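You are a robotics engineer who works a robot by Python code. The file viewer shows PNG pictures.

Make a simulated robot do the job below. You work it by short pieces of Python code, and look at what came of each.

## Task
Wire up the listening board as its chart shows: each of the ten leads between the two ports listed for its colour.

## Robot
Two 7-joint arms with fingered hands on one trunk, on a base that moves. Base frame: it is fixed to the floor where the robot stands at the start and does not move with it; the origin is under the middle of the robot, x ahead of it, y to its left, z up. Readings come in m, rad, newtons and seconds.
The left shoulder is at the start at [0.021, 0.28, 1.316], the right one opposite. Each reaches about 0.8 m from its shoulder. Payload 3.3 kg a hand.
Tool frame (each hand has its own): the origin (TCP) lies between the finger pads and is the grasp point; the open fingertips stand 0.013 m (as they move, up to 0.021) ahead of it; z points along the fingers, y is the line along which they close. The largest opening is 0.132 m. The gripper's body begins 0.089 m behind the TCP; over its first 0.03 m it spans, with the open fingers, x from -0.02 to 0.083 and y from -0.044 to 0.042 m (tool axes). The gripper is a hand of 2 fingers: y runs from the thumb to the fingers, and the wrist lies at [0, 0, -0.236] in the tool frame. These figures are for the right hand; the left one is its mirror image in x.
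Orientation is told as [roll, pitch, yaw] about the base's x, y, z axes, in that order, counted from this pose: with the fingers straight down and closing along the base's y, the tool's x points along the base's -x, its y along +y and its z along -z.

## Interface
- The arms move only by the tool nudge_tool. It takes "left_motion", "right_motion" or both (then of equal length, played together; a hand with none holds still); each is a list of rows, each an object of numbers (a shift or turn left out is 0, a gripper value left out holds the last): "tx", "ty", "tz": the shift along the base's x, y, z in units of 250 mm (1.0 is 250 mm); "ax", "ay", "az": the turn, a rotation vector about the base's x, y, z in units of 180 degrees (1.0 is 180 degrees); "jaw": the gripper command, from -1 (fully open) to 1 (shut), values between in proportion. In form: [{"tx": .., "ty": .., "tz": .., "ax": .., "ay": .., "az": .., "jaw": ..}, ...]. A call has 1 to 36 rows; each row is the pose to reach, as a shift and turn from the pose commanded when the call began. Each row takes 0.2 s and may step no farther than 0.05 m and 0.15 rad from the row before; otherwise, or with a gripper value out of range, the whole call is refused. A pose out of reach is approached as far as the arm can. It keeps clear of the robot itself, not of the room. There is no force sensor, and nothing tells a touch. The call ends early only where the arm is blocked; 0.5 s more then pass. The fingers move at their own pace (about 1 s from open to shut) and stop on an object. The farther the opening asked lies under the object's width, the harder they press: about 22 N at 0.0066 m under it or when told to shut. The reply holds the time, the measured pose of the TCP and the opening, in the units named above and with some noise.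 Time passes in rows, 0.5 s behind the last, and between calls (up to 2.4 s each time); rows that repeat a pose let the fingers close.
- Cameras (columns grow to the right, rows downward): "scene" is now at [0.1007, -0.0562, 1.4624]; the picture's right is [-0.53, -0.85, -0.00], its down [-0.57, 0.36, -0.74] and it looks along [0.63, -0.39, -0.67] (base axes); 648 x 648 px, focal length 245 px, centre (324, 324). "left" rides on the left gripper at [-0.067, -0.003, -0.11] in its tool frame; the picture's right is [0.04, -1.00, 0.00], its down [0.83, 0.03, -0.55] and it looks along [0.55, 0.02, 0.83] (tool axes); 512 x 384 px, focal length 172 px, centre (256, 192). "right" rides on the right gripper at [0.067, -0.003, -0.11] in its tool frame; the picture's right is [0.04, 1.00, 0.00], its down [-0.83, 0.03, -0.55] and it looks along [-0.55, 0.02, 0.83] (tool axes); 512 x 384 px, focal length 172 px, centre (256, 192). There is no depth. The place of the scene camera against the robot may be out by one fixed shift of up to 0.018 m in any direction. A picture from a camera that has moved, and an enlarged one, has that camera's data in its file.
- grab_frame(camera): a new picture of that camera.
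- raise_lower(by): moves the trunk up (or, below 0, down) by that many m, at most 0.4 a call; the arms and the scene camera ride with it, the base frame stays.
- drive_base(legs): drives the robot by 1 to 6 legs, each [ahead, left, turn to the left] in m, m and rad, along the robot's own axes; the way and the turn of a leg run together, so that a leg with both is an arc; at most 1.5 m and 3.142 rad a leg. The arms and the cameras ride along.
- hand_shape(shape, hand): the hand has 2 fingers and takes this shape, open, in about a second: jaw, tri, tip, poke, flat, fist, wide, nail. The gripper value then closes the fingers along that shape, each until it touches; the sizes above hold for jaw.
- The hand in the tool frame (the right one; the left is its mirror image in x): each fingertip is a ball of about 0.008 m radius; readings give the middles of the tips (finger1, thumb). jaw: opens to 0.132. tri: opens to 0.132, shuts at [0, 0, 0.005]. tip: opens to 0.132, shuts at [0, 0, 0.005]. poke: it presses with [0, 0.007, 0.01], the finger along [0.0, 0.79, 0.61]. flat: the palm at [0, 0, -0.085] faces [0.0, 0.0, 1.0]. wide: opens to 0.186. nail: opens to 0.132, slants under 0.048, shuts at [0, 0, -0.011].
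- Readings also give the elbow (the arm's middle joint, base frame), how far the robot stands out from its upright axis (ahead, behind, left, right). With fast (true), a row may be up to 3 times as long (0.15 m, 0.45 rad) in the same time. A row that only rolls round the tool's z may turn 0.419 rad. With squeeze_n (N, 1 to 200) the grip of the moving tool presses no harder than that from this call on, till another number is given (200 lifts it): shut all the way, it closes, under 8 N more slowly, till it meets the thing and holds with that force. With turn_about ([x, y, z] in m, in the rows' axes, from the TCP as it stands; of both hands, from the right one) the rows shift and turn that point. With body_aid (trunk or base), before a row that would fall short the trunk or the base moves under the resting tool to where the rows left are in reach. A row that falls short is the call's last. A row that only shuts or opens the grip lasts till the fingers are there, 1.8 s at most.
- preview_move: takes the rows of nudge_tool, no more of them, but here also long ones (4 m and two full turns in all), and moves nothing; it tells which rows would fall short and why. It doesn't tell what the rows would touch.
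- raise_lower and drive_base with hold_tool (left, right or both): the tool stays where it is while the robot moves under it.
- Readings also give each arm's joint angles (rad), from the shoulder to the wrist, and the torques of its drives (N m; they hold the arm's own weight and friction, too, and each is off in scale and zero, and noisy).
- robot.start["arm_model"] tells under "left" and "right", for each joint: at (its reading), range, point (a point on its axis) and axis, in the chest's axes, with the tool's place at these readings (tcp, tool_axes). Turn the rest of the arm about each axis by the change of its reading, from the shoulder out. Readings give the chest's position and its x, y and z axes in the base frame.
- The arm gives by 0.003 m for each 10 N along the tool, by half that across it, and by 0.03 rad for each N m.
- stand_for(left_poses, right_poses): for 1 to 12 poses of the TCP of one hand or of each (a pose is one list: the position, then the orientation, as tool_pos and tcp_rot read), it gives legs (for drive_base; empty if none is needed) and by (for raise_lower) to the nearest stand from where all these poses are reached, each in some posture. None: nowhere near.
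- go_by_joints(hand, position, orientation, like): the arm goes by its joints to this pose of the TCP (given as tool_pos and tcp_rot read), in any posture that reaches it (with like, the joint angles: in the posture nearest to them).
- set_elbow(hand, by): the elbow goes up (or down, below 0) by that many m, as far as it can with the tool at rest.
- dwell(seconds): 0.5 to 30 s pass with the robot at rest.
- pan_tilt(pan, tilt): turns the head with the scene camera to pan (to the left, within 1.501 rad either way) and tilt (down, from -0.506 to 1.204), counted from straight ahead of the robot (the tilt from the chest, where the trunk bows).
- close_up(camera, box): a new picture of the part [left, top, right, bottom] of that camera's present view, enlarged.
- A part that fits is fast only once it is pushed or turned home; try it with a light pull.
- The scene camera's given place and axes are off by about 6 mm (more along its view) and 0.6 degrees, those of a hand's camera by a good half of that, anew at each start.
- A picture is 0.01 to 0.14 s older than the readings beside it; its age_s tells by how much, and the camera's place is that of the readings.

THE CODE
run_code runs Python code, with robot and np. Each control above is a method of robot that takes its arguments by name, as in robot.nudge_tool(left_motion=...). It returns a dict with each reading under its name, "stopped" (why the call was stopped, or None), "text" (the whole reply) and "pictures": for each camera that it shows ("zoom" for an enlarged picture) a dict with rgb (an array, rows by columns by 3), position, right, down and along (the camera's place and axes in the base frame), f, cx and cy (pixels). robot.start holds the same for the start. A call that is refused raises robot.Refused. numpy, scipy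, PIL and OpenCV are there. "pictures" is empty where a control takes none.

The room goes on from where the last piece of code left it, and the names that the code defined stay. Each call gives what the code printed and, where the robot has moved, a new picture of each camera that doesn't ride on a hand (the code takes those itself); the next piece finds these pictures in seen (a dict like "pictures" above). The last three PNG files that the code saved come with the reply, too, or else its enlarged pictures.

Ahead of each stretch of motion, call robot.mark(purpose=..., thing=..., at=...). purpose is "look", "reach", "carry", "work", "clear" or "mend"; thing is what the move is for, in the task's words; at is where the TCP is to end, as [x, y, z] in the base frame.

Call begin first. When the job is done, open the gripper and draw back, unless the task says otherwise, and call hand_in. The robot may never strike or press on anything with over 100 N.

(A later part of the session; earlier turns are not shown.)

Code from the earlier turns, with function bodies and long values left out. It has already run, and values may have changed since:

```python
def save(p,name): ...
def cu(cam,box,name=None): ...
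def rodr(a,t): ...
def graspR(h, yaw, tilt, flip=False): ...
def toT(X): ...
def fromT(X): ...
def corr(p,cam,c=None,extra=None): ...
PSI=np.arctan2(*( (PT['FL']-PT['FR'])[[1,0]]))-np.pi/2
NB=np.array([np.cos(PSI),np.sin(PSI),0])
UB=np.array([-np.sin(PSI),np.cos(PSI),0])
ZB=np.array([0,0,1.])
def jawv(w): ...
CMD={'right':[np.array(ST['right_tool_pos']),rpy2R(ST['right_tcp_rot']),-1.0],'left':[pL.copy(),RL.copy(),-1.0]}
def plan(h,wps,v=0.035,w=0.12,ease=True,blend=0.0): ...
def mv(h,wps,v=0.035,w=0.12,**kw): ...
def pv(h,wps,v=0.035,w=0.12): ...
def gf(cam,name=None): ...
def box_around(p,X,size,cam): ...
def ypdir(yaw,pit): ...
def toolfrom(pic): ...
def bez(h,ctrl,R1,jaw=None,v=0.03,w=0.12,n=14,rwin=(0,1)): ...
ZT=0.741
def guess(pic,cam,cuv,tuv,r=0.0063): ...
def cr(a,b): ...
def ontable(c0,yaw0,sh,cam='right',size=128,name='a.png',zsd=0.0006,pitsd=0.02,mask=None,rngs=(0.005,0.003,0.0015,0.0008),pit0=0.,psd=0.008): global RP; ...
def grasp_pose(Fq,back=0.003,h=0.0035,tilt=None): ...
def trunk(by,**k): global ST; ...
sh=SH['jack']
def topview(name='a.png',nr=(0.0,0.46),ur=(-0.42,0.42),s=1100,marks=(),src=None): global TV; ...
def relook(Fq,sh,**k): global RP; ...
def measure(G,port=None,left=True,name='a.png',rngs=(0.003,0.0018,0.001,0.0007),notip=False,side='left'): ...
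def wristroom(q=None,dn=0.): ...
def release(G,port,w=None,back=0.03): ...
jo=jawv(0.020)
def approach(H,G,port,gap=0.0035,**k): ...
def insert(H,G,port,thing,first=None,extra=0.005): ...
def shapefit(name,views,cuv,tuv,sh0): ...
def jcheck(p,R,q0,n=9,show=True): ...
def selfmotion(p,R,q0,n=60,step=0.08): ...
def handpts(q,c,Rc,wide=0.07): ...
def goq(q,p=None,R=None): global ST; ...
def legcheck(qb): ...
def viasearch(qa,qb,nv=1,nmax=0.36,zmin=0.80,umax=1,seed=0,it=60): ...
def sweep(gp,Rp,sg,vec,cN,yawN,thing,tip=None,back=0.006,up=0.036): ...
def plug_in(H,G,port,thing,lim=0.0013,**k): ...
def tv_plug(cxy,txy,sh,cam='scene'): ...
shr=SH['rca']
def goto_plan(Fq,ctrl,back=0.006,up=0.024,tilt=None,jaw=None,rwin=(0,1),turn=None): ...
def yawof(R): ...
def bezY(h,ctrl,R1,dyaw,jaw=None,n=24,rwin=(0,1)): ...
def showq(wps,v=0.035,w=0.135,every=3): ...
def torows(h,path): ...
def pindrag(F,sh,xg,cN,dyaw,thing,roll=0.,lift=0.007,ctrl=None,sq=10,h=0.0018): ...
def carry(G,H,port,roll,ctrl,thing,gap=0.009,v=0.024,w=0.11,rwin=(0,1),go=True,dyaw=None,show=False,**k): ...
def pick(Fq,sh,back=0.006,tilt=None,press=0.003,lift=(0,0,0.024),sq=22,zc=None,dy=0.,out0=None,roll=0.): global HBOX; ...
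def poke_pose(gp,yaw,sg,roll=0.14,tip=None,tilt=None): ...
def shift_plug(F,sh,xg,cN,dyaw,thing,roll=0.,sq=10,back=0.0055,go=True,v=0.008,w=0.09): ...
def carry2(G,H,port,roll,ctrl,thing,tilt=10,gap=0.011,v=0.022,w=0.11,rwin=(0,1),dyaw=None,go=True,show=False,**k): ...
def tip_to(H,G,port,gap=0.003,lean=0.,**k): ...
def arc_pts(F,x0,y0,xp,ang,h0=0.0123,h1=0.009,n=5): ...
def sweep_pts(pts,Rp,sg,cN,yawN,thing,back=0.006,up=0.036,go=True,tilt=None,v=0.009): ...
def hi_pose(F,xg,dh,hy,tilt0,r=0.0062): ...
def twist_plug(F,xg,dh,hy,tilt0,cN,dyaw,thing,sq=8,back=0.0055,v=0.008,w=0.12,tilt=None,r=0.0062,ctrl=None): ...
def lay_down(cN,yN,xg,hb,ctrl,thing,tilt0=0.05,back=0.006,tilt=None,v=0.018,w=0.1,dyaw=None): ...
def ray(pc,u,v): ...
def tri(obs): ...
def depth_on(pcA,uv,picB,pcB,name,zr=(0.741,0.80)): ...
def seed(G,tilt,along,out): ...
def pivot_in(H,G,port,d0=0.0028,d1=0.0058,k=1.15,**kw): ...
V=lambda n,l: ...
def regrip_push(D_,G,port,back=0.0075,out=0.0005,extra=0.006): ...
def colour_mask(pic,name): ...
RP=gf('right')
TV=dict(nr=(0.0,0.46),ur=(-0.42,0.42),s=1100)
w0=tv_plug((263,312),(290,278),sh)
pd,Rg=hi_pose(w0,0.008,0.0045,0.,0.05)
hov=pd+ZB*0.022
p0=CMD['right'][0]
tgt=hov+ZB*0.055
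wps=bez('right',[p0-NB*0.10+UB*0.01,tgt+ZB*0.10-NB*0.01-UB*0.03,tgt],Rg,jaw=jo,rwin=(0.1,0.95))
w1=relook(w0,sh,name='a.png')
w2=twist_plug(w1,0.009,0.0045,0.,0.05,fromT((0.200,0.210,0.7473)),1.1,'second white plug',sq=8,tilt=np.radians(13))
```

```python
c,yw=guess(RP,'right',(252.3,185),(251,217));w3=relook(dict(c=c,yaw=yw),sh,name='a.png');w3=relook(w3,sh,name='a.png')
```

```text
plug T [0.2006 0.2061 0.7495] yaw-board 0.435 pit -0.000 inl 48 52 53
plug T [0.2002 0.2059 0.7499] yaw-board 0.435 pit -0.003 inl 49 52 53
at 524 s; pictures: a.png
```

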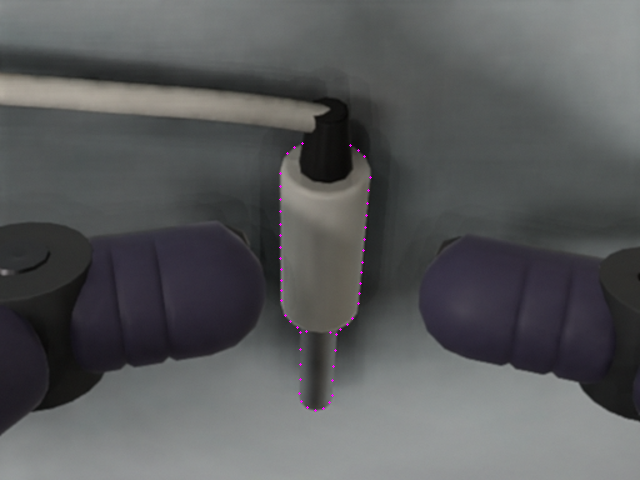

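```python
robot.mark(purpose='reach',thing='second white plug',at=grasp_pose(w3,back=0.005,h=0.0,tilt=np.radians(13))[0].tolist())
G=pick(w3,sh,back=0.0052,tilt=np.radians(13),zc=0.7477)
H=measure(G,left=False,name='b.png')
ct=[lambda p0,pi:p0+ZB*0.09+NB*0.02-UB*0.01, lambda p0,pi:pi-NB*0.09-ZB*0.04]
carry2(G,H,'FL',0.55,ct,'white plug to FRONT LEFT SPEAKER IN',tilt=11,rwin=(0.05,0.85),w=0.12,show=True,go=False)
```

```text
t 526.5 n 8 T [0.1985 0.2045 0.7355] err mm [ 0.2 -1.2  1.3] rot [-0.001  0.002  0.001] gap 0.0117 q [ 0.72  0.41 -1.43  1.18 -0.75 -0.71  0.45]
t 527.8 n 4 T [0.1978 0.2038 0.7569] err mm [-0.7 -1.6 -1.3] rot [-0.001  0.002  0.003] gap 0.009 q [ 0.74  0.45 -1.39  1.29 -0.85 -0.76  0.52]
out 1.8 along 7.0 y -0.6 tilt 12.3 yaw 0.3 inl ['34/37'] offs []
0 [0.2   0.205 0.769] [ 0.74  0.46 -1.34  1.31 -0.89 -0.77  0.52] 0.0000 max n 0.229 min z 0.769
3 [0.22  0.203 0.831] [ 0.75  0.61 -1.18  1.54 -1.03 -0.72  0.7 ] 0.0000 max n 0.242 min z 0.821
6 [0.248 0.206 0.889] [ 0.83  0.73 -1.12  1.66 -1.08 -0.57  0.87] 0.0000 max n 0.262 min z 0.870
9 [0.285 0.211 0.943] [ 0.93  0.83 -1.1   1.67 -1.05 -0.4   0.98] 0.0000 max n 0.299 min z 0.914
12 [0.332 0.214 0.986] [ 1.03  0.87 -1.1   1.56 -1.01 -0.23  1.  ] 0.0000 max n 0.345 min z 0.950
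14 [0.361 0.215 1.002] [ 1.14  0.84 -1.15  1.42 -1.04 -0.15  0.96] 0.0000 max n 0.374 min z 0.966
every row is in reach
at 528 s; pictures: scene, c.png, b.png
```

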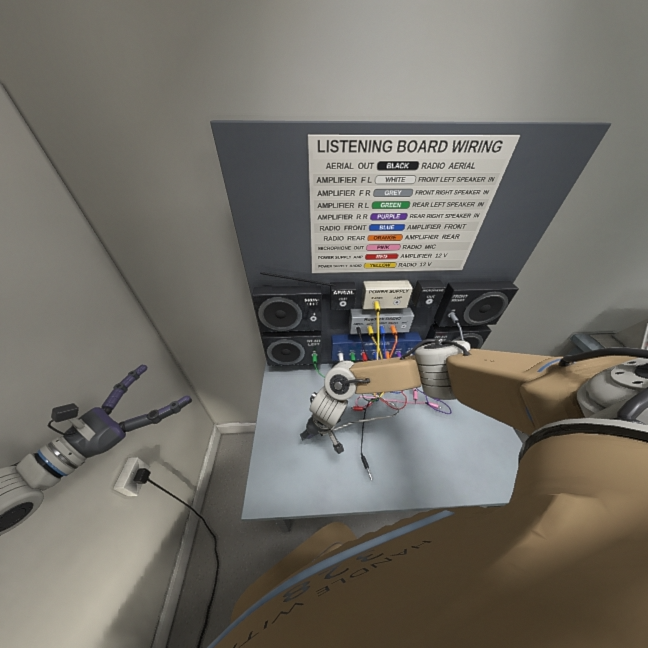

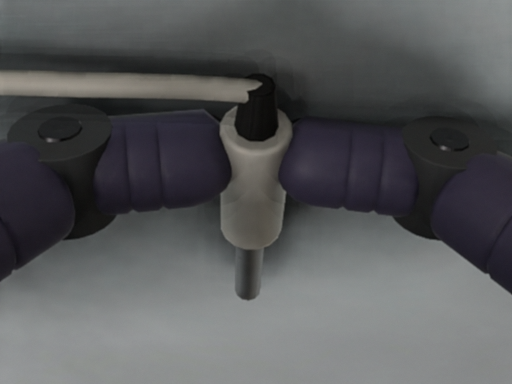

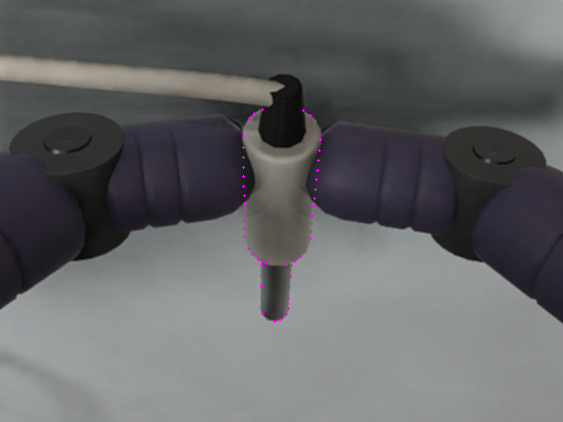

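```python
Hn=carry2(G,H,'FL',0.55,ct,'white plug to FRONT LEFT SPEAKER IN',tilt=11,rwin=(0.05,0.85),w=0.12)
save(gf('right'),'b.png');save(gf('left'),'c.png')
```

```text
every row is in reach
t 531.2 n 15 T [0.3625 0.2138 1.0012] err mm [ 1.2 -1.5 -1. ] rot [ 0.006 -0.001 -0.001] gap 0.0091 q [ 1.01  0.8  -0.92  1.42 -1.14 -0.24  0.88]
wrist room at home [10.  4.]
out 1.9 along 7.3 y -0.5 tilt 12.4 yaw 0.1 inl ['29/35', '29/35'] offs [ 0.2 -0.5]
   ring 40 [-0.4  1.3] ringL 48 [1.6 2.8] dir [ 0.013 -0.019] tip [-8.7 -1.  -2.1]
at 531 s; pictures: scene, a.png, b.png, c.png
```

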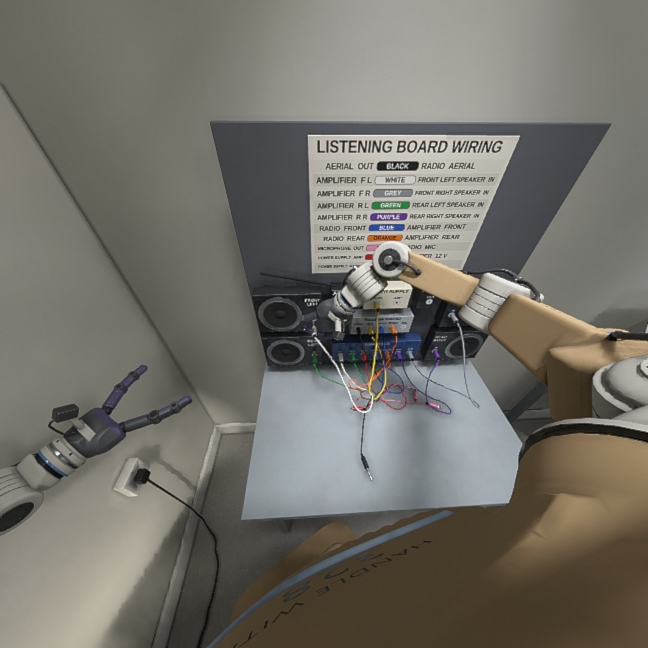

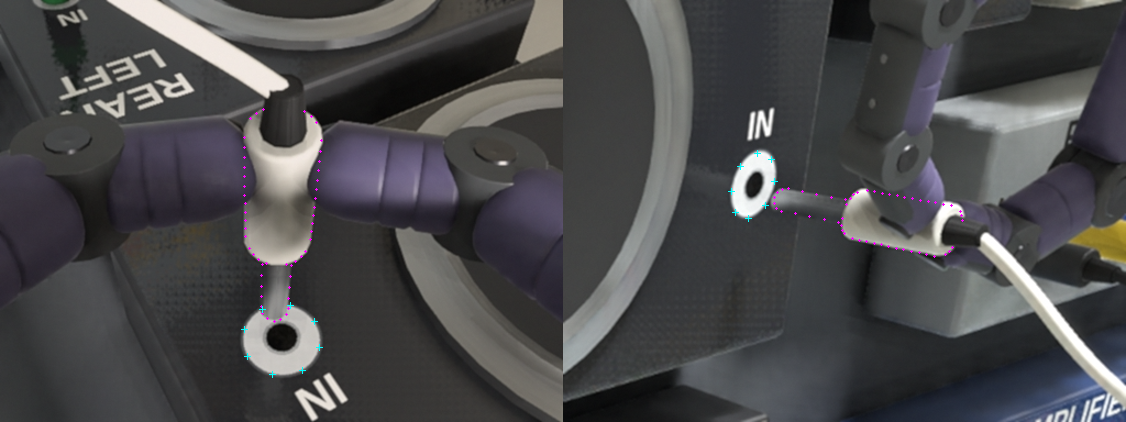

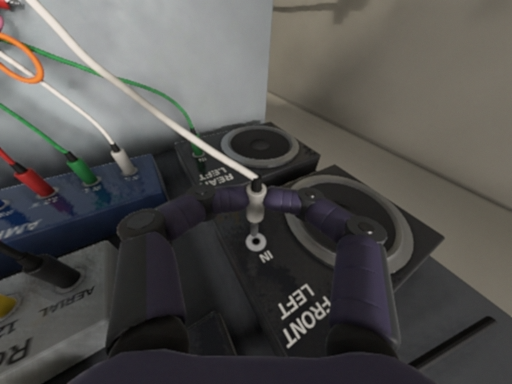

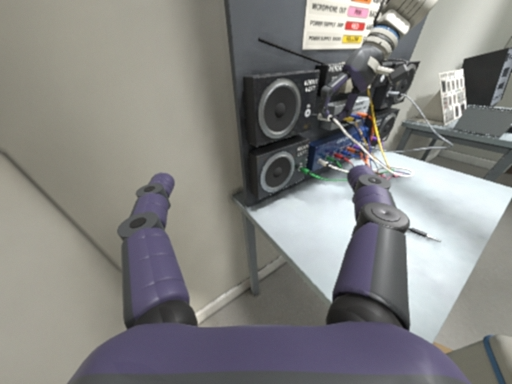

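```python
H,D_=plug_in(Hn,G,'FL','white plug into FRONT LEFT SPEAKER IN')
```

```text
t 532.5 n 2 T [0.3673 0.2145 1.0025] err mm [ 0.3 -2.1 -0.9] rot [ 0.002 -0.002  0.001] gap 0.0091 q [ 1.01  0.8  -0.92  1.42 -1.13 -0.26  0.89]
out 2.4 along 7.8 y -0.4 tilt 12.3 yaw -0.4 inl ['21/31', '30/37'] offs [ 0.4 -0.5]
   ring 39 [1.1 0.1] ringL 43 [1.8 2.9] dir [-0.006 -0.001] tip [-4.3 -0.6 -0.5]
t 534.1 n 6 T [0.383  0.2158 1.0023] err mm [-1.7 -0.1 -1.6] rot [ 0.001 -0.001  0.005] gap 0.0092 q [ 1.05  0.77 -0.93  1.3  -1.13 -0.22  0.81]
torques [14.05, 4.33, 6.19, 1.22, 1.88, -0.64, 0.06]
FL gap 18.1 mm port off [0.7 0.1] inl body 6/21 ring 38/38
   in hand: out 1.4 along 6.4 y -0.8 tilt 12.0
   side: FL gap 17.2 mm port off [2.  2.6] inl body 6/22 ring 34/34
t 535.7 n 6 T [0.4021 0.2159 1.0023] err mm [-5.3  1.7 -1.6] rot [0.001 0.002 0.008] gap 0.008 q [ 1.11  0.72 -0.96  1.13 -1.13 -0.18  0.71]
torques [18.53, 4.82, 7.77, 0.24, 4.7, -1.38, 0.03]
FL gap -0.4 mm port off [-0.   1.4] inl body 12/19 ring 33/33
   in hand: out 1.4 along 6.1 y -0.7 tilt 11.9
   side: FL gap -0.5 mm port off [-0.4 -0.8] inl body 20/25 ring 15/16
at 536 s; pictures: scene, a.png, b.png
```

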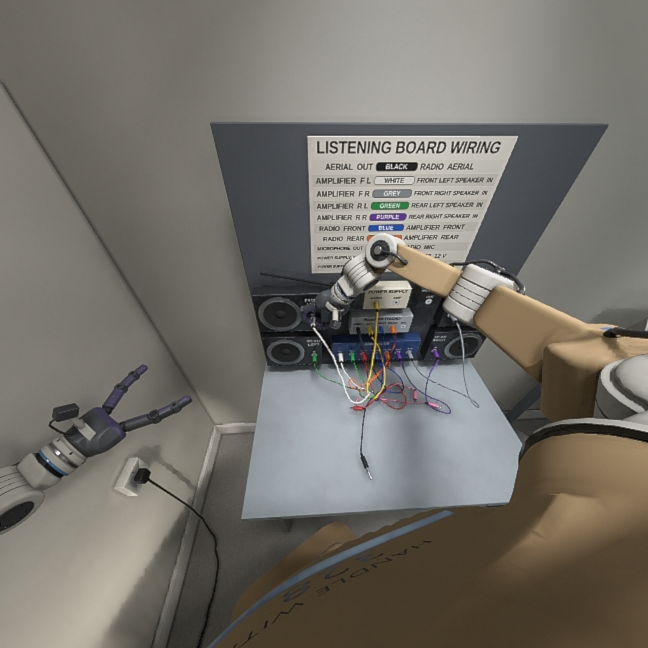

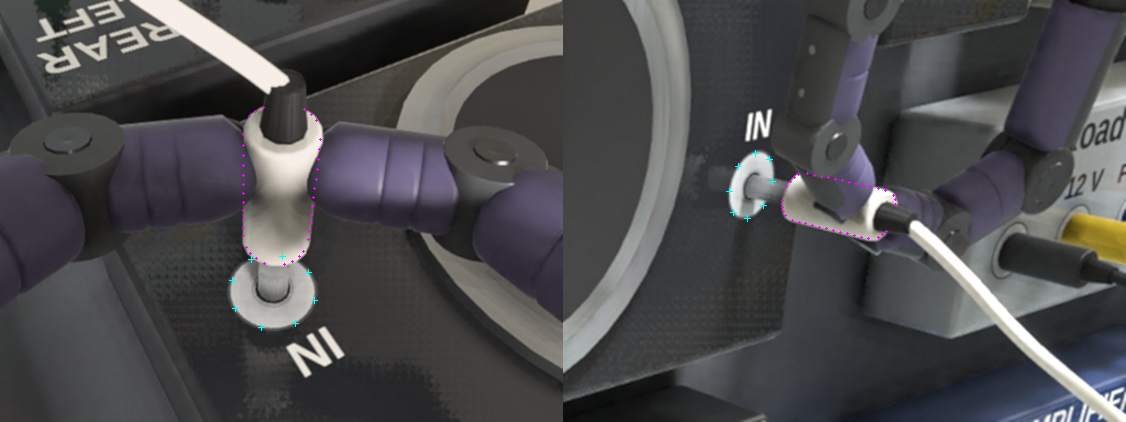

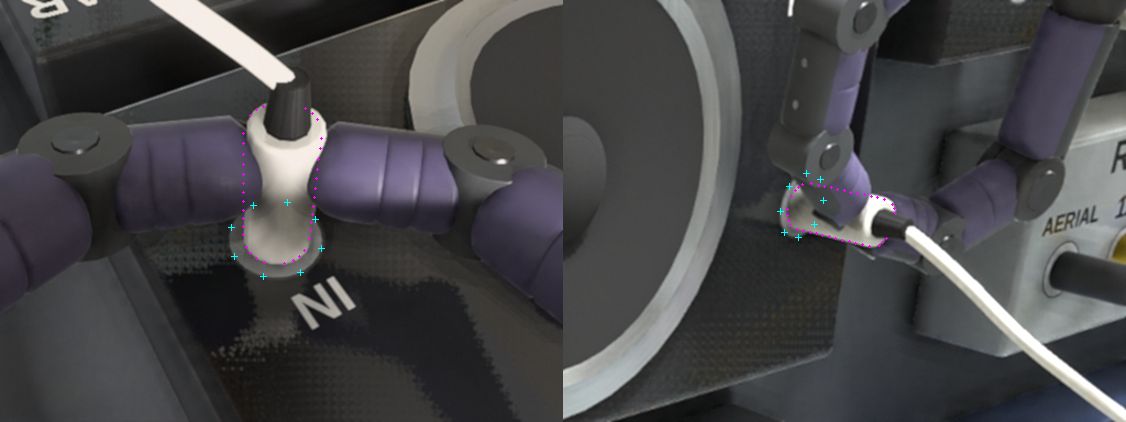

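```python
D_=release(G,'FL')
topview('a.png',nr=(0.05,0.42),ur=(-0.28,0.2),s=2200)
Zl=cu('left',box_around(corr(gf('left'),'left'),fromT((0.31,0.0,0.80)),100,'left'));save(Zl,'c.png')
```

```text
t 538.6 n 8 T [0.3514 0.1976 1.0354] err mm [ 0.3  0.2 -0.1] rot [ 0.003 -0.002  0.004] gap 0.0196 q [ 1.04  0.89 -0.89  1.58 -1.21 -0.24  1.  ]
FL gap -0.2 mm port off [-0.3  0.4] inl body 22/38 ring 33/34
at 539 s; pictures: scene, b.png, a.png, c.png
```

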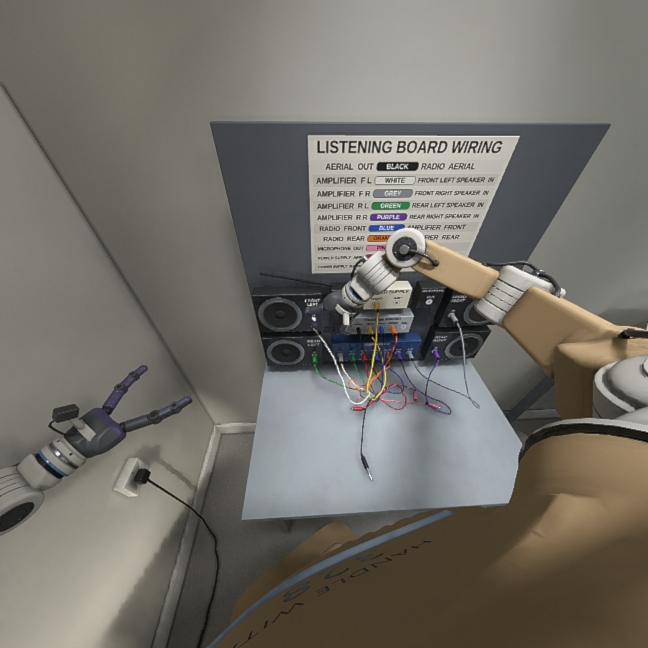

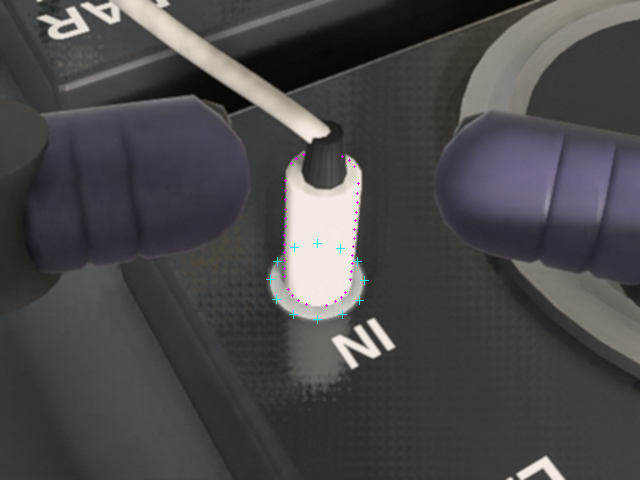

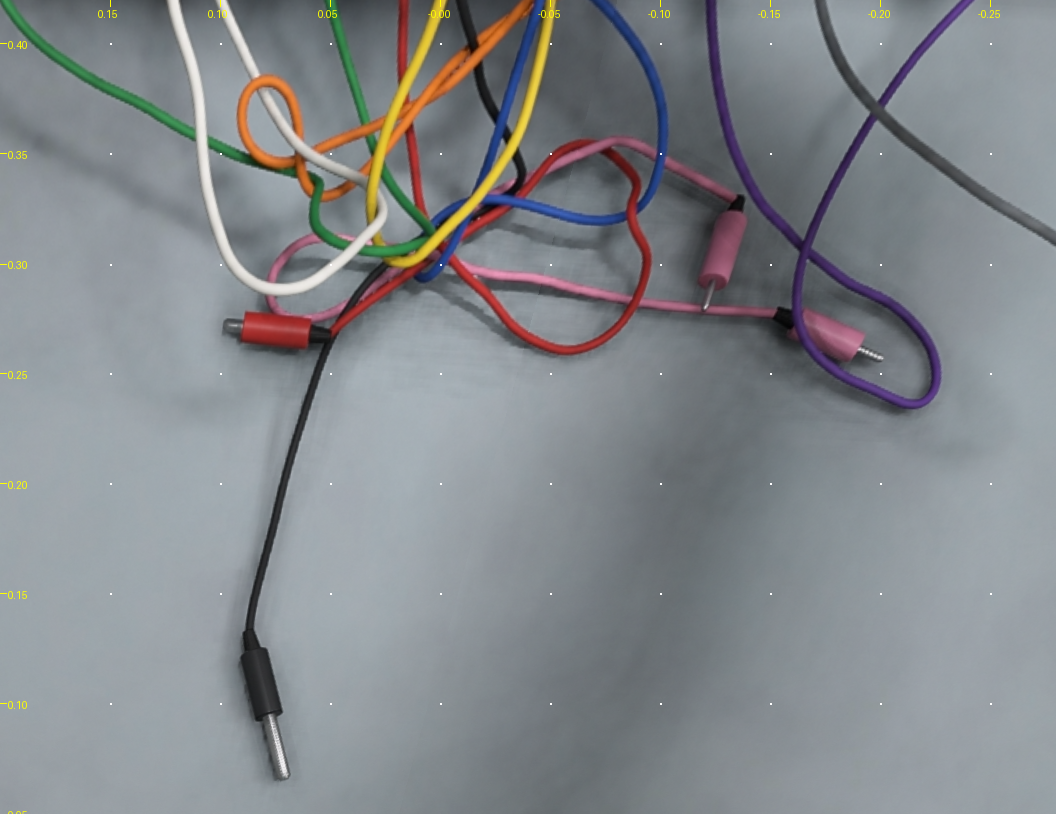

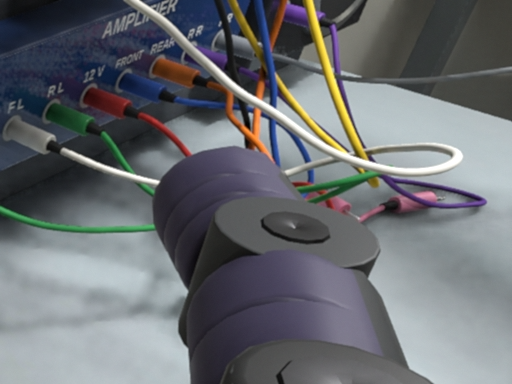

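```python
Zs=cu('scene',box_around(corr(gf('scene'),'scene'),fromT((0.31,0.03,0.79)),80,'scene'));save(Zs,'a.png')
Zl=cu('left',box_around(corr(gf('left'),'left'),fromT((0.29,0.03,0.79)),90,'left'));save(Zl,'b.png')
save(gf('right'),'c.png')
print(toT(corr(Zs,'scene')['position']),toT(corr(Zl,'left')['position']))
```

```text
[-0.1264  0.2118  1.4882] [0.0951 0.5881 1.1227]
at 539 s; pictures: a.png, b.png, c.png
```

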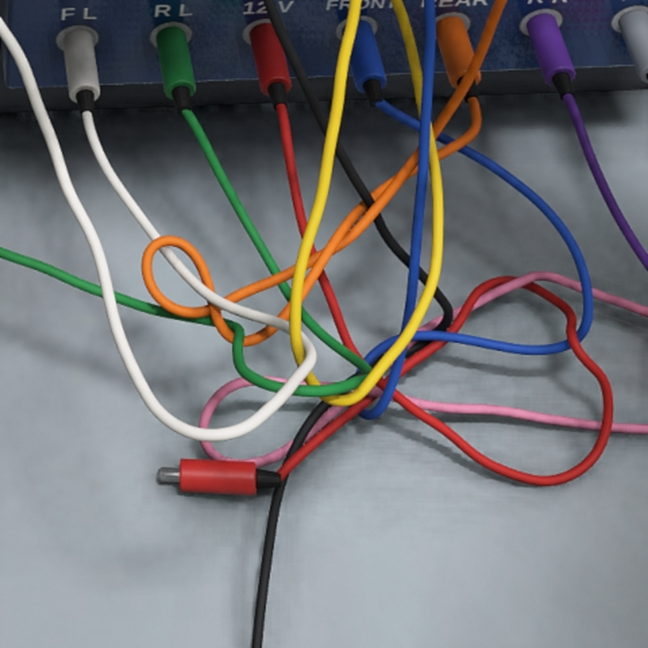

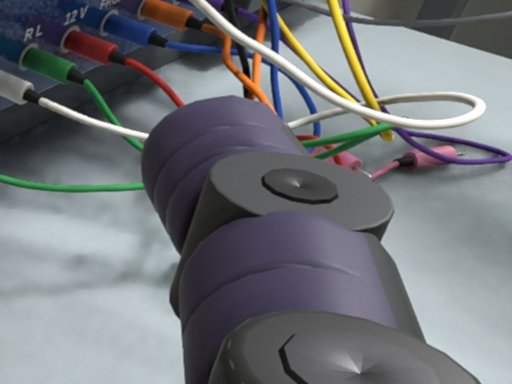

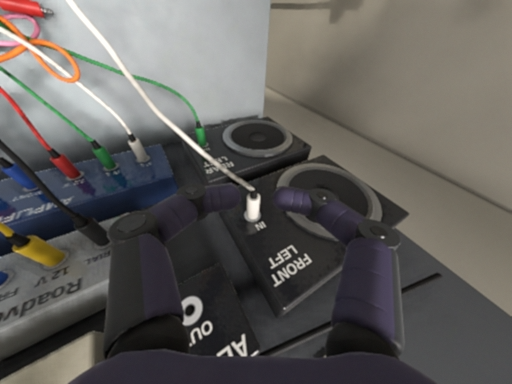

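```python
cs,cl=corr(Zs,'scene'),corr(Zl,'left')
def dens(P,n=20):
    P=np.array(P,float);return np.concatenate([np.linspace(a,b,n,endpoint=False) for a,b in zip(P[:-1],P[1:])])
def curve3(ptsA,ca,polyB,cb,tol=0.8):
    B=dens(polyB);out=[]
    for uv in ptsA:
        res=[tri([(ca,uv),(cb,b)]) for b in B];e=np.array([sum(r[1]) for r in res])
        idx=[i for i in range(len(e)) if e[i]<3 and e[i]==e[max(0,i-12):i+13].min()]
        seen_=[]
        for i in idx:
            if not any(abs(i-j)<12 for j in seen_):seen_.append(i)
        print(uv,[(np.round(toT(res[i][0]),3).tolist(),round(e[i],1)) for i in seen_])
wl=[(200,0),(225,28),(262,53),(305,83),(350,106),(400,120),(440,123),(470,116),(481,106),(472,99),(440,96),(400,98),(350,107),(290,124)]
curve3([(30,60),(65,180),(100,260),(120,350),(160,415),(215,435),(265,415),(308,360),(280,325),(215,298)],cs,wl,cl)
print('yellow');curve3([(335,130),(305,260),(297,350),(340,401),(385,368),(432,285)],cs,[(330,0),(345,45),(365,90),(380,125),(388,137),(375,120),(340,88),(305,55),(280,20)],cl)
print('green');curve3([(240,360),(275,386),(330,391),(365,375)],cs,[(300,145),(350,135),(390,127),(350,145),(315,157)],cl)
print('purple');Zs2=cu('scene',box_around(corr(gf('scene'),'scene'),fromT((0.29,-0.14,0.77)),70,'scene'));save(Zs2,'a.png')
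Zl2=cu('left',box_around(corr(gf('left'),'left'),fromT((0.29,-0.14,0.78)),50,'left'));save(Zl2,'b.png')
```

```text
(30, 60) []
(65, 180) [([0.286, 0.143, 0.926], np.float64(0.0))]
(100, 260) [([0.262, 0.133, 0.913], np.float64(0.0))]
(120, 350) [([0.231, 0.129, 0.906], np.float64(0.2)), ([0.23, 0.13, 0.908], np.float64(0.0))]
(160, 415) [([0.206, 0.12, 0.907], np.float64(0.2)), ([0.198, 0.122, 0.922], np.float64(0.0))]
(215, 435) [([0.2, 0.103, 0.906], np.float64(1.4))]
(265, 415) [([0.215, 0.082, 0.889], np.float64(0.2)), ([0.205, 0.085, 0.906], np.float64(0.0))]
(308, 360) [([0.244, 0.06, 0.873], np.float64(0.4)), ([0.236, 0.063, 0.886], np.float64(0.0))]
(280, 325) [([0.256, 0.068, 0.877], np.float64(0.2)), ([0.262, 0.065, 0.868], np.float64(0.2))]
(215, 298) [([0.26, 0.091, 0.89], np.float64(0.4))]
yellow
(335, 130) []
(305, 260) [([0.267, 0.059, 0.9], np.float64(0.2)), ([0.277, 0.055, 0.884], np.float64(0.2))]
(297, 350) [([0.245, 0.064, 0.878], np.float64(0.2)), ([0.247, 0.063, 0.874], np.float64(0.6))]
(340, 401) [([0.237, 0.048, 0.858], np.float64(1.8))]
(385, 368) [([0.25, 0.028, 0.855], np.float64(0.0)), ([0.251, 0.028, 0.854], np.float64(0.0))]
(432, 285) [([0.276, 0.007, 0.868], np.float64(0.4)), ([0.284, 0.003, 0.855], np.float64(0.4))]
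green
(240, 360) [([0.251, 0.081, 0.863], np.float64(0.2))]
(275, 386) [([0.234, 0.073, 0.874], np.float64(0.0))]
(330, 391) [([0.237, 0.052, 0.866], np.float64(1.8))]
(365, 375) [([0.25, 0.035, 0.852], np.float64(0.2)), ([0.258, 0.031, 0.837], np.float64(0.0))]
purple
at 539 s; pictures: a.png, b.png
```

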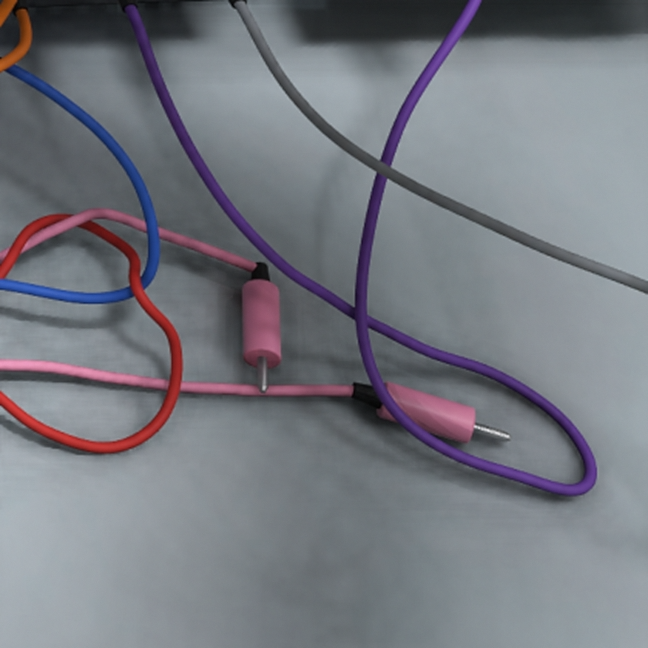

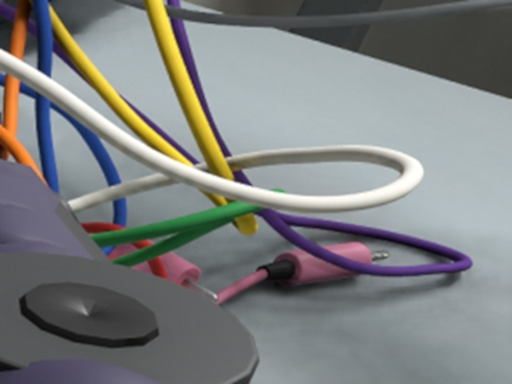

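```python
cs2,cl2=corr(Zs2,'scene'),corr(Zl2,'left')
print('purple aRR strand');curve3([(165,95),(205,180),(250,240),(300,283),(360,318),(430,352),(500,378),(570,430),(590,470)],cs2,[(45,10),(100,70),(160,125),(200,165),(240,200),(275,218),(330,224),(400,236),(445,250),(467,263)],cl2)
print('purple RR strand');curve3([(430,70),(390,150),(368,240),(362,330),(378,390),(420,435),(480,468),(560,489)],cs2,[(170,0),(190,70),(215,140),(240,185),(275,222),(320,252),(370,269),(420,270),(467,263)],cl2)
print([j['range'] for j in robot.start['arm_model']['right']['joints']] if 'joints' in robot.start['arm_model']['right'] else robot.start['arm_model']['right'])
```

```text
purple aRR strand
(165, 95) [([0.345, -0.084, 0.836], np.float64(0.6))]
(205, 180) [([0.321, -0.095, 0.816], np.float64(0.6))]
(250, 240) [([0.308, -0.111, 0.8], np.float64(0.2))]
(300, 283) [([0.299, -0.13, 0.784], np.float64(0.0))]
(360, 318) [([0.294, -0.154, 0.768], np.float64(0.0))]
(430, 352) [([0.285, -0.181, 0.756], np.float64(0.2))]
(500, 378) [([0.279, -0.207, 0.747], np.float64(0.4))]
(570, 430) [([0.26, -0.226, 0.743], np.float64(0.2))]
(590, 470) [([0.245, -0.226, 0.743], np.float64(0.0))]
purple RR strand
(430, 70) []
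(390, 150) [([0.338, -0.172, 0.805], np.float64(0.6))]
(368, 240) [([0.315, -0.161, 0.784], np.float64(0.4))]
(362, 330) [([0.288, -0.153, 0.768], np.float64(0.0))]
(378, 390) [([0.269, -0.154, 0.761], np.float64(0.2))]
(420, 435) [([0.255, -0.165, 0.756], np.float64(0.2))]
(480, 468) [([0.242, -0.181, 0.755], np.float64(0.2))]
(560, 489) [([0.237, -0.21, 0.748], np.float64(1.6))]
{'at': [-0.25604, 2.559, 0.92607, 1.96018, -1.46014, 1.01124, 1.06971], 'range': [[-1.15192, 2.96706], [-0.40143, 2.56563], [-2.56563, 2.56563], [0.03491, 2.51327], [-1.46608, 1.46608], [-2.00713, 2.00713], [-3.00197, 3.00197]], 'point': [[0.017, -0.212, 0.0013], [0.017, -0.278, 0.0014], [0.0353, -0.326, 0.0721], [0.0976, -0.419, 0.2448], [0.2216, -0.2626, 0.2582], [0.2746, -0.2915, 0.2212], [0.2751, -0.2915, 0.1662]], 'axis': [[0.0, -1.0, 0.0017], [-0.968, 0.0004, 0.251], [0.2096, -0.5489, 0.8092], [-0.6906, 0.5027, 0.5199], [0.4567, -0.2543, 0.8525], [0.4811, 0.8766, 0.0038], [0.0102, -0.0013, -0.9999]], 'slides': [False, False, False, False, False, False, False], 'tcp': [0.277, -0.2918, -0.0151], 'tool_axes': [[-0.9999, 0.0009, -0.0102], [0.0009, 1.0, -0.0013], [0.0102, -0.0013, -0.9999]]}
at 539 s; pictures: none, as the robot has not moved
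```

```python
topview('a.png',nr=(0.18,0.40),ur=(-0.26,0.0),s=3600)
TVs=dict(TV)
px=lambda n,u:((TV['ur'][1]-u)*TV['s'],(TV['nr'][1]-n)*TV['s'])
P1=tv_plug(px(0.307,-0.128),px(0.280,-0.120),shr);P2=tv_plug(px(0.2675,-0.175),px(0.258,-0.2),shr)
```

```text
plug T [ 0.3054 -0.1279  0.7473] yaw-board 2.831 pit 0.005 inl 39 48 51
plug T [ 0.2673 -0.1748  0.7473] yaw-board -1.937 pit -0.022 inl 27 48 53
at 539 s; pictures: a.png
```

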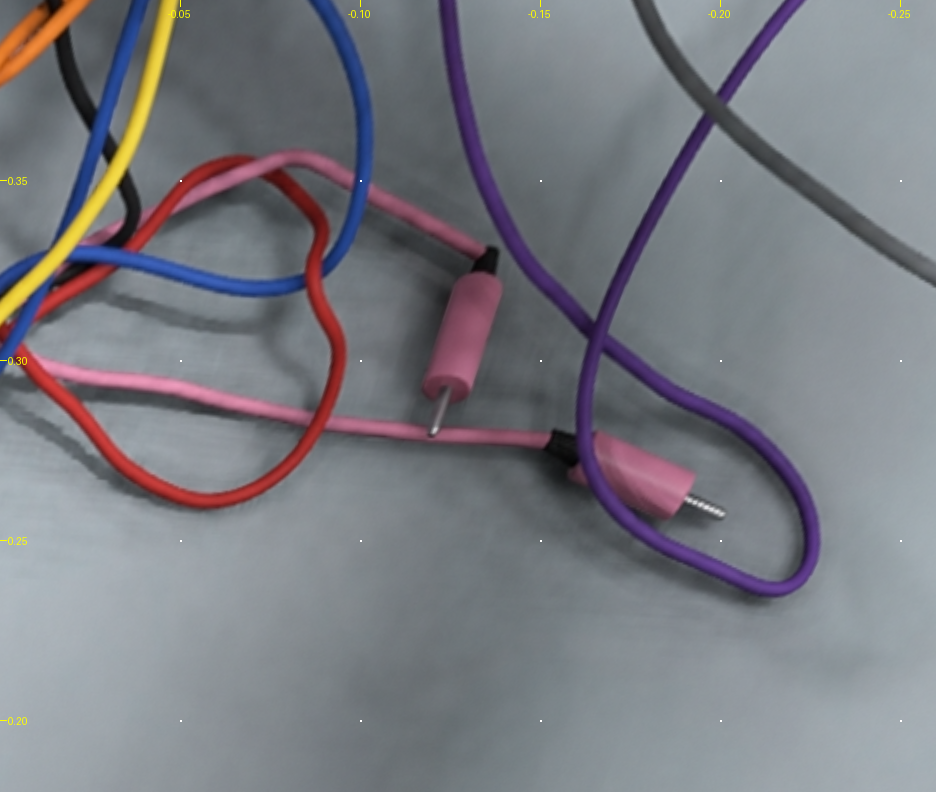

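```python
BJ=0.005
def jaw_pose(c,yaw,xg,tilt,h=0.0083,roll=0.):
    R=rodr(ypdir(yaw,0),roll)@graspR('right',yaw,tilt);g=c+ypdir(yaw,0)*xg;g=np.array([g[0],g[1],ZT+h]);return g-R[:,2]*BJ,R
pg,Rg=jaw_pose(P1['c'],P1['yaw'],0.007,-0.6)
hov=pg-Rg[:,2]*0.045
p0=CMD['right'][0]
yaw0=yawof(CMD['right'][1]) if 'yawof' in globals() else None
dy=(P1['yaw']-PSI)%(2*np.pi)
wps=bezY('right',[fromT((0.22,0.19,1.06)),fromT((0.12,0.0,1.02)),fromT((0.15,-0.10,0.88)),hov],Rg,dy,jaw=jo,rwin=(0.05,0.9))
showq(wps+[(pg,Rg,jo)],0.04,0.135,every=2);print(pv('right',wps+[(pg,Rg,jo)],v=0.04,w=0.135))
```

```text
0 [0.332 0.195 1.039] [ 1.05  0.94 -0.95  1.69 -1.19 -0.24  1.09] 0.0000 max n 0.343 min z 1.002
2 [0.292 0.18  1.041] [ 1.18  0.99 -1.1   1.7  -1.24 -0.01  0.95] 0.0000 max n 0.322 min z 1.007
4 [0.261 0.159 1.039] [ 1.33  0.99 -1.29  1.66 -1.3   0.18  0.75] 0.0000 max n 0.307 min z 1.008
6 [0.234 0.133 1.033] [ 1.48  0.96 -1.5   1.63 -1.35  0.31  0.54] 0.0000 max n 0.289 min z 1.005
8 [0.211 0.104 1.023] [ 1.59  0.92 -1.71  1.64 -1.39  0.37  0.33] 0.0000 max n 0.268 min z 0.997
10 [0.193 0.072 1.008] [ 1.66  0.87 -1.88  1.68 -1.4   0.37  0.16] 0.0000 max n 0.252 min z 0.986
12 [0.18 0.04 0.99] [ 1.69  0.83 -2.01  1.77 -1.4   0.3   0.02] 0.0000 max n 0.246 min z 0.971
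14 [0.173 0.009 0.968] [ 1.68  0.8  -2.1   1.87 -1.39  0.15 -0.09] 0.0000 max n 0.241 min z 0.952
16 [ 0.172 -0.021  0.943] [ 1.63  0.78 -2.18  1.96 -1.39 -0.06 -0.18] 0.0000 max n 0.238 min z 0.931
18 [ 0.177 -0.048  0.917] [ 1.54  0.77 -2.24  2.03 -1.39 -0.32 -0.29] 0.0000 max n 0.238 min z 0.907
20 [ 0.187 -0.071  0.888] [ 1.4   0.8  -2.26  2.04 -1.37 -0.63 -0.45] 0.0000 max n 0.239 min z 0.882
22 [ 0.205 -0.09   0.859] [ 1.21  0.95 -2.19  1.99 -1.18 -0.98 -0.89] 0.0000 max n 0.243 min z 0.856
24 [ 0.233 -0.107  0.825] [ 1.09  1.14 -2.36  1.88 -0.11 -1.06 -2.  ] 0.0000 max n 0.256 min z 0.824
26 [ 0.286 -0.121  0.77 ] [ 0.84  1.04 -2.1   1.49 -0.07 -0.81 -2.11] 0.0000 max n 0.307 min z 0.770
27 [ 0.296 -0.125  0.753] [ 0.76  1.   -2.02  1.36 -0.06 -0.74 -2.14] 0.0000 max n 0.318 min z 0.753
every row is in reach
right fingertips at the last pose, as now bent (base frame): [[0.525, -0.572, 0.762], [0.549, -0.544, 0.762]]
at 539 s; pictures: scene
```

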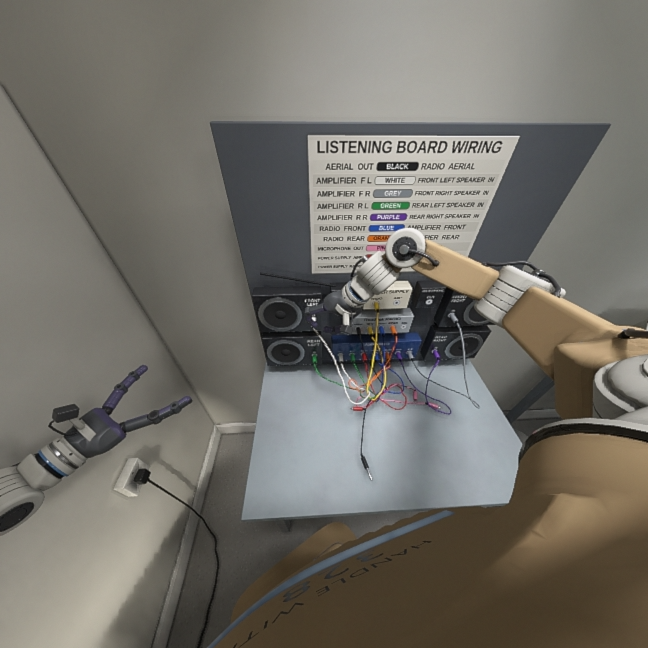

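```python
def bezS(h,ctrl,R1,sgn,jaw=None,n=24,rwin=(0,1),lwin=None):
    """as bez; the tool's z swings straight over, and the hand spins about it (sgn +1: counter-clockwise from above)"""
    from math import comb
    P=np.array([CMD[h][0]]+[np.array(c,float) for c in ctrl]);N=len(P)-1;R0=CMD[h][1];z0,z1=R0[:,2],R1[:,2];ax=cr(z0,z1);an=np.arctan2(np.linalg.norm(ax),z0@z1);ax=ax/max(np.linalg.norm(ax),1e-9)
    Rm=rodr(ax,an)@R0;sp=np.arctan2(cr(Rm[:,0],R1[:,0])@(-z1),Rm[:,0]@R1[:,0])
    if sgn>0 and sp<0:sp+=2*np.pi
    if sgn<0 and sp>0:sp-=2*np.pi
    out=[];lwin=lwin or rwin
    for s in np.linspace(0,1,n+1)[1:]:
        p=sum(comb(N,i)*s**i*(1-s)**(N-i)*P[i] for i in range(N+1));t=np.clip((s-rwin[0])/(rwin[1]-rwin[0]),0,1);tl=np.clip((s-lwin[0])/(lwin[1]-lwin[0]),0,1)
        out.append((p,rodr(ax,an*tl)@rodr(-z0,sp*t)@R0,jaw))
    return out
wps=bezS('right',[fromT((0.24,0.19,1.06)),fromT((0.15,0.0,1.03)),fromT((0.18,-0.10,0.88)),hov],Rg,+1,jaw=jawv(0.021),rwin=(0.03,0.92))
showq(wps+[(pg,Rg,jo)],0.04,0.14,every=2); print(pv('right',wps+[(pg,Rg,jo)],v=0.04,w=0.14).split('\n')[0])
```

```text
0 [0.333 0.194 1.039] [ 1.06  0.94 -0.96  1.69 -1.19 -0.25  1.06] 0.0000 max n 0.342 min z 1.004
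2 [0.3   0.179 1.042] [ 1.15  1.01 -1.1   1.92 -1.19 -0.31  1.  ] 0.0000 max n 0.320 min z 1.016
4 [0.27  0.156 1.04 ] [ 1.23  1.08 -1.23  2.12 -1.22 -0.39  0.91] 0.0000 max n 0.306 min z 1.026
6 [0.245 0.126 1.033] [ 1.28  1.14 -1.35  2.28 -1.26 -0.47  0.78] 0.0000 max n 0.293 min z 1.031
8 [0.224 0.092 1.021] [ 1.31  1.2  -1.45  2.41 -1.29 -0.56  0.61] 0.0000 max n 0.281 min z 1.010
10 [0.209 0.057 1.003] [ 1.27  1.25 -1.53  2.48 -1.29 -0.68  0.37] 0.0000 max n 0.271 min z 0.982
12 [0.199 0.022 0.981] [ 1.35  1.32 -1.8   2.48 -1.14 -0.82  0.  ] 0.0014 max n 0.263 min z 0.952
14 [ 0.195 -0.012  0.955] [ 1.1   1.4  -1.72  2.44 -0.96 -0.94 -0.49] 0.0000 max n 0.257 min z 0.923
16 [ 0.198 -0.043  0.925] [ 0.83  1.46 -1.64  2.34 -0.59 -1.02 -1.1 ] 0.0000 max n 0.253 min z 0.894
18 [ 0.206 -0.069  0.893] [ 0.6   1.44 -1.59  2.22 -0.25 -1.04 -1.65] 0.0000 max n 0.253 min z 0.868
20 [ 0.221 -0.09   0.86 ] [ 0.48  1.36 -1.55  2.06 -0.09 -1.04 -2.04] 0.0000 max n 0.257 min z 0.845
22 [ 0.241 -0.106  0.827] [ 0.46  1.26 -1.55  1.88 -0.05 -1.03 -2.35] 0.0000 max n 0.265 min z 0.825
24 [ 0.285 -0.121  0.77 ] [ 0.48  1.09 -1.57  1.49 -0.05 -0.82 -2.4 ] 0.0000 max n 0.307 min z 0.770
25 [ 0.296 -0.125  0.753] [ 0.49  1.04 -1.59  1.36 -0.04 -0.75 -2.4 ] 0.0000 max n 0.318 min z 0.753
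every row is in reach
at 539 s; pictures: scene
```

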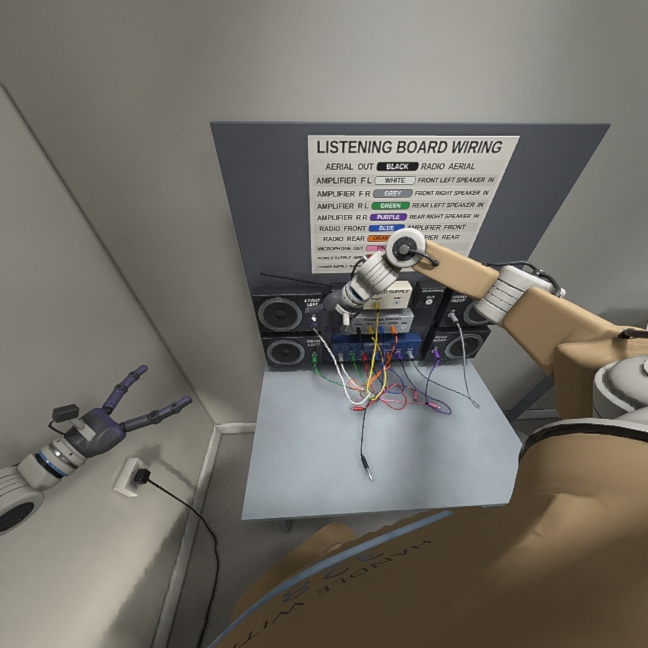

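```python
wps=bezS('right',[fromT((0.25,0.19,1.05)),fromT((0.22,-0.04,1.03)),fromT((0.205,-0.10,0.87)),hov],Rg,+1,jaw=jawv(0.021),rwin=(0.03,0.92),lwin=(0.3,0.97))
showq(wps+[(pg,Rg,jo)],0.04,0.14,every=2);print(pv('right',wps+[(pg,Rg,jo)],v=0.04,w=0.14).split('\n')[0])
path=plan('right',wps,0.04,0.14)
can=np.array([[0.286,0.143,0.926],[0.231,0.129,0.906],[0.2,0.103,0.906],[0.236,0.063,0.886],[0.267,0.059,0.9],[0.237,0.048,0.858],[0.276,0.007,0.868],[0.31,0.045,0.96],[0.345,0.035,1.02],[0.32,0.02,0.92],[0.33,0.0,0.88],[0.33,0.175,0.965]])
for p,R,j in path[::2]:
    pts_=np.array([toT(p+R@np.array(l)) for l in [(0,0,0.005),(0,0.045,-0.03),(0,-0.045,-0.03),(0.067,0,-0.11),(0,0,-0.1)]]);print(round(np.linalg.norm(pts_[:,None]-can[None],axis=2).min(),3),end=' ')
```

```text
0 [0.334 0.193 1.038] [ 1.05  0.94 -0.95  1.68 -1.18 -0.23  1.03] 0.0000 max n 0.344 min z 1.002
2 [0.307 0.176 1.039] [ 1.08  1.06 -1.06  1.86 -1.1  -0.21  0.85] 0.0000 max n 0.329 min z 1.008
4 [0.284 0.147 1.036] [ 1.06  1.19 -1.12  2.   -1.02 -0.2   0.61] 0.0000 max n 0.323 min z 1.013
6 [0.266 0.113 1.027] [ 0.99  1.34 -1.14  2.1  -0.92 -0.18  0.29] 0.0000 max n 0.319 min z 1.014
8 [0.252 0.076 1.014] [ 0.92  1.44 -1.15  2.19 -0.87 -0.25  0.01] 0.0000 max n 0.313 min z 1.014
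10 [0.241 0.04  0.997] [ 0.82  1.52 -1.16  2.25 -0.8  -0.35 -0.29] 0.0000 max n 0.307 min z 0.983
12 [0.234 0.005 0.975] [ 0.69  1.58 -1.19  2.27 -0.68 -0.45 -0.62] 0.0000 max n 0.300 min z 0.951
14 [ 0.23  -0.027  0.949] [ 0.56  1.6  -1.22  2.25 -0.53 -0.56 -0.98] 0.0000 max n 0.292 min z 0.919
16 [ 0.229 -0.054  0.92 ] [ 0.43  1.57 -1.25  2.19 -0.37 -0.66 -1.35] 0.0000 max n 0.284 min z 0.889
18 [ 0.232 -0.077  0.889] [ 0.32  1.5  -1.25  2.11 -0.24 -0.75 -1.71] 0.0000 max n 0.278 min z 0.862
20 [ 0.239 -0.094  0.858] [ 0.26  1.41 -1.26  1.99 -0.15 -0.83 -2.06] 0.0000 max n 0.274 min z 0.839
22 [ 0.25  -0.107  0.827] [ 0.27  1.29 -1.3   1.85 -0.08 -0.89 -2.38] 0.0000 max n 0.273 min z 0.820
24 [ 0.285 -0.121  0.77 ] [ 0.36  1.09 -1.4   1.49 -0.04 -0.82 -2.49] 0.0000 max n 0.307 min z 0.770
25 [ 0.296 -0.125  0.753] [ 0.39  1.03 -1.45  1.36 -0.04 -0.75 -2.48] 0.0000 max n 0.318 min z 0.753
every row is in reach
0.072 0.073 0.08 0.066 0.065 0.074 0.084 0.094 0.089 0.092 0.076 0.074 0.093
at 539 s; pictures: scene
```

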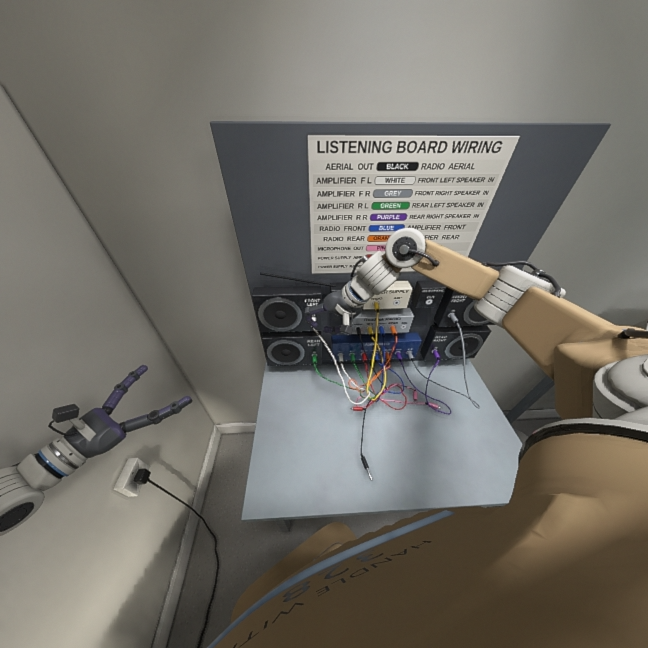

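```python
robot.mark(purpose='reach',thing='first pink plug',at=pg.tolist())
ST=robot.hand_shape(shape='jaw',hand='right');print(ST['stopped'])
CMD['right'][2]=jawv(0.021)
r=mv('right',wps,v=0.04,w=0.14)
print([k for k in r if 'tip' in k.lower() or 'finger' in k.lower()])
RP=gf('right');save(RP,'b.png')
Z=cu('right',box_around(corr(RP,'right'),P1['c'],150,'right'));save(Z,'c.png')
p,R=toolfrom(RP)
P1b=ontable(P1['c'],P1['yaw'],shr,size=90,name='a.png',zsd=0.0008,pitsd=0.02,rngs=(0.003,0.0015,0.0008))
```

```text
None
t 544.9 n 25 T [ 0.2722 -0.1173  0.7908] err mm [ 0.1 -0.5  0.2] rot [ 0.006 -0.001  0.004] gap 0.0213 q [ 0.37  1.16 -1.43  1.64 -0.04 -0.9  -2.46]
['left_finger_gap', 'left_fingertips', 'right_finger_gap', 'right_fingertips']
plug T [ 0.3051 -0.1299  0.7482] yaw-board 2.827 pit 0.012 inl 29 47 51
at 545 s; pictures: scene, b.png, c.png, a.png
```

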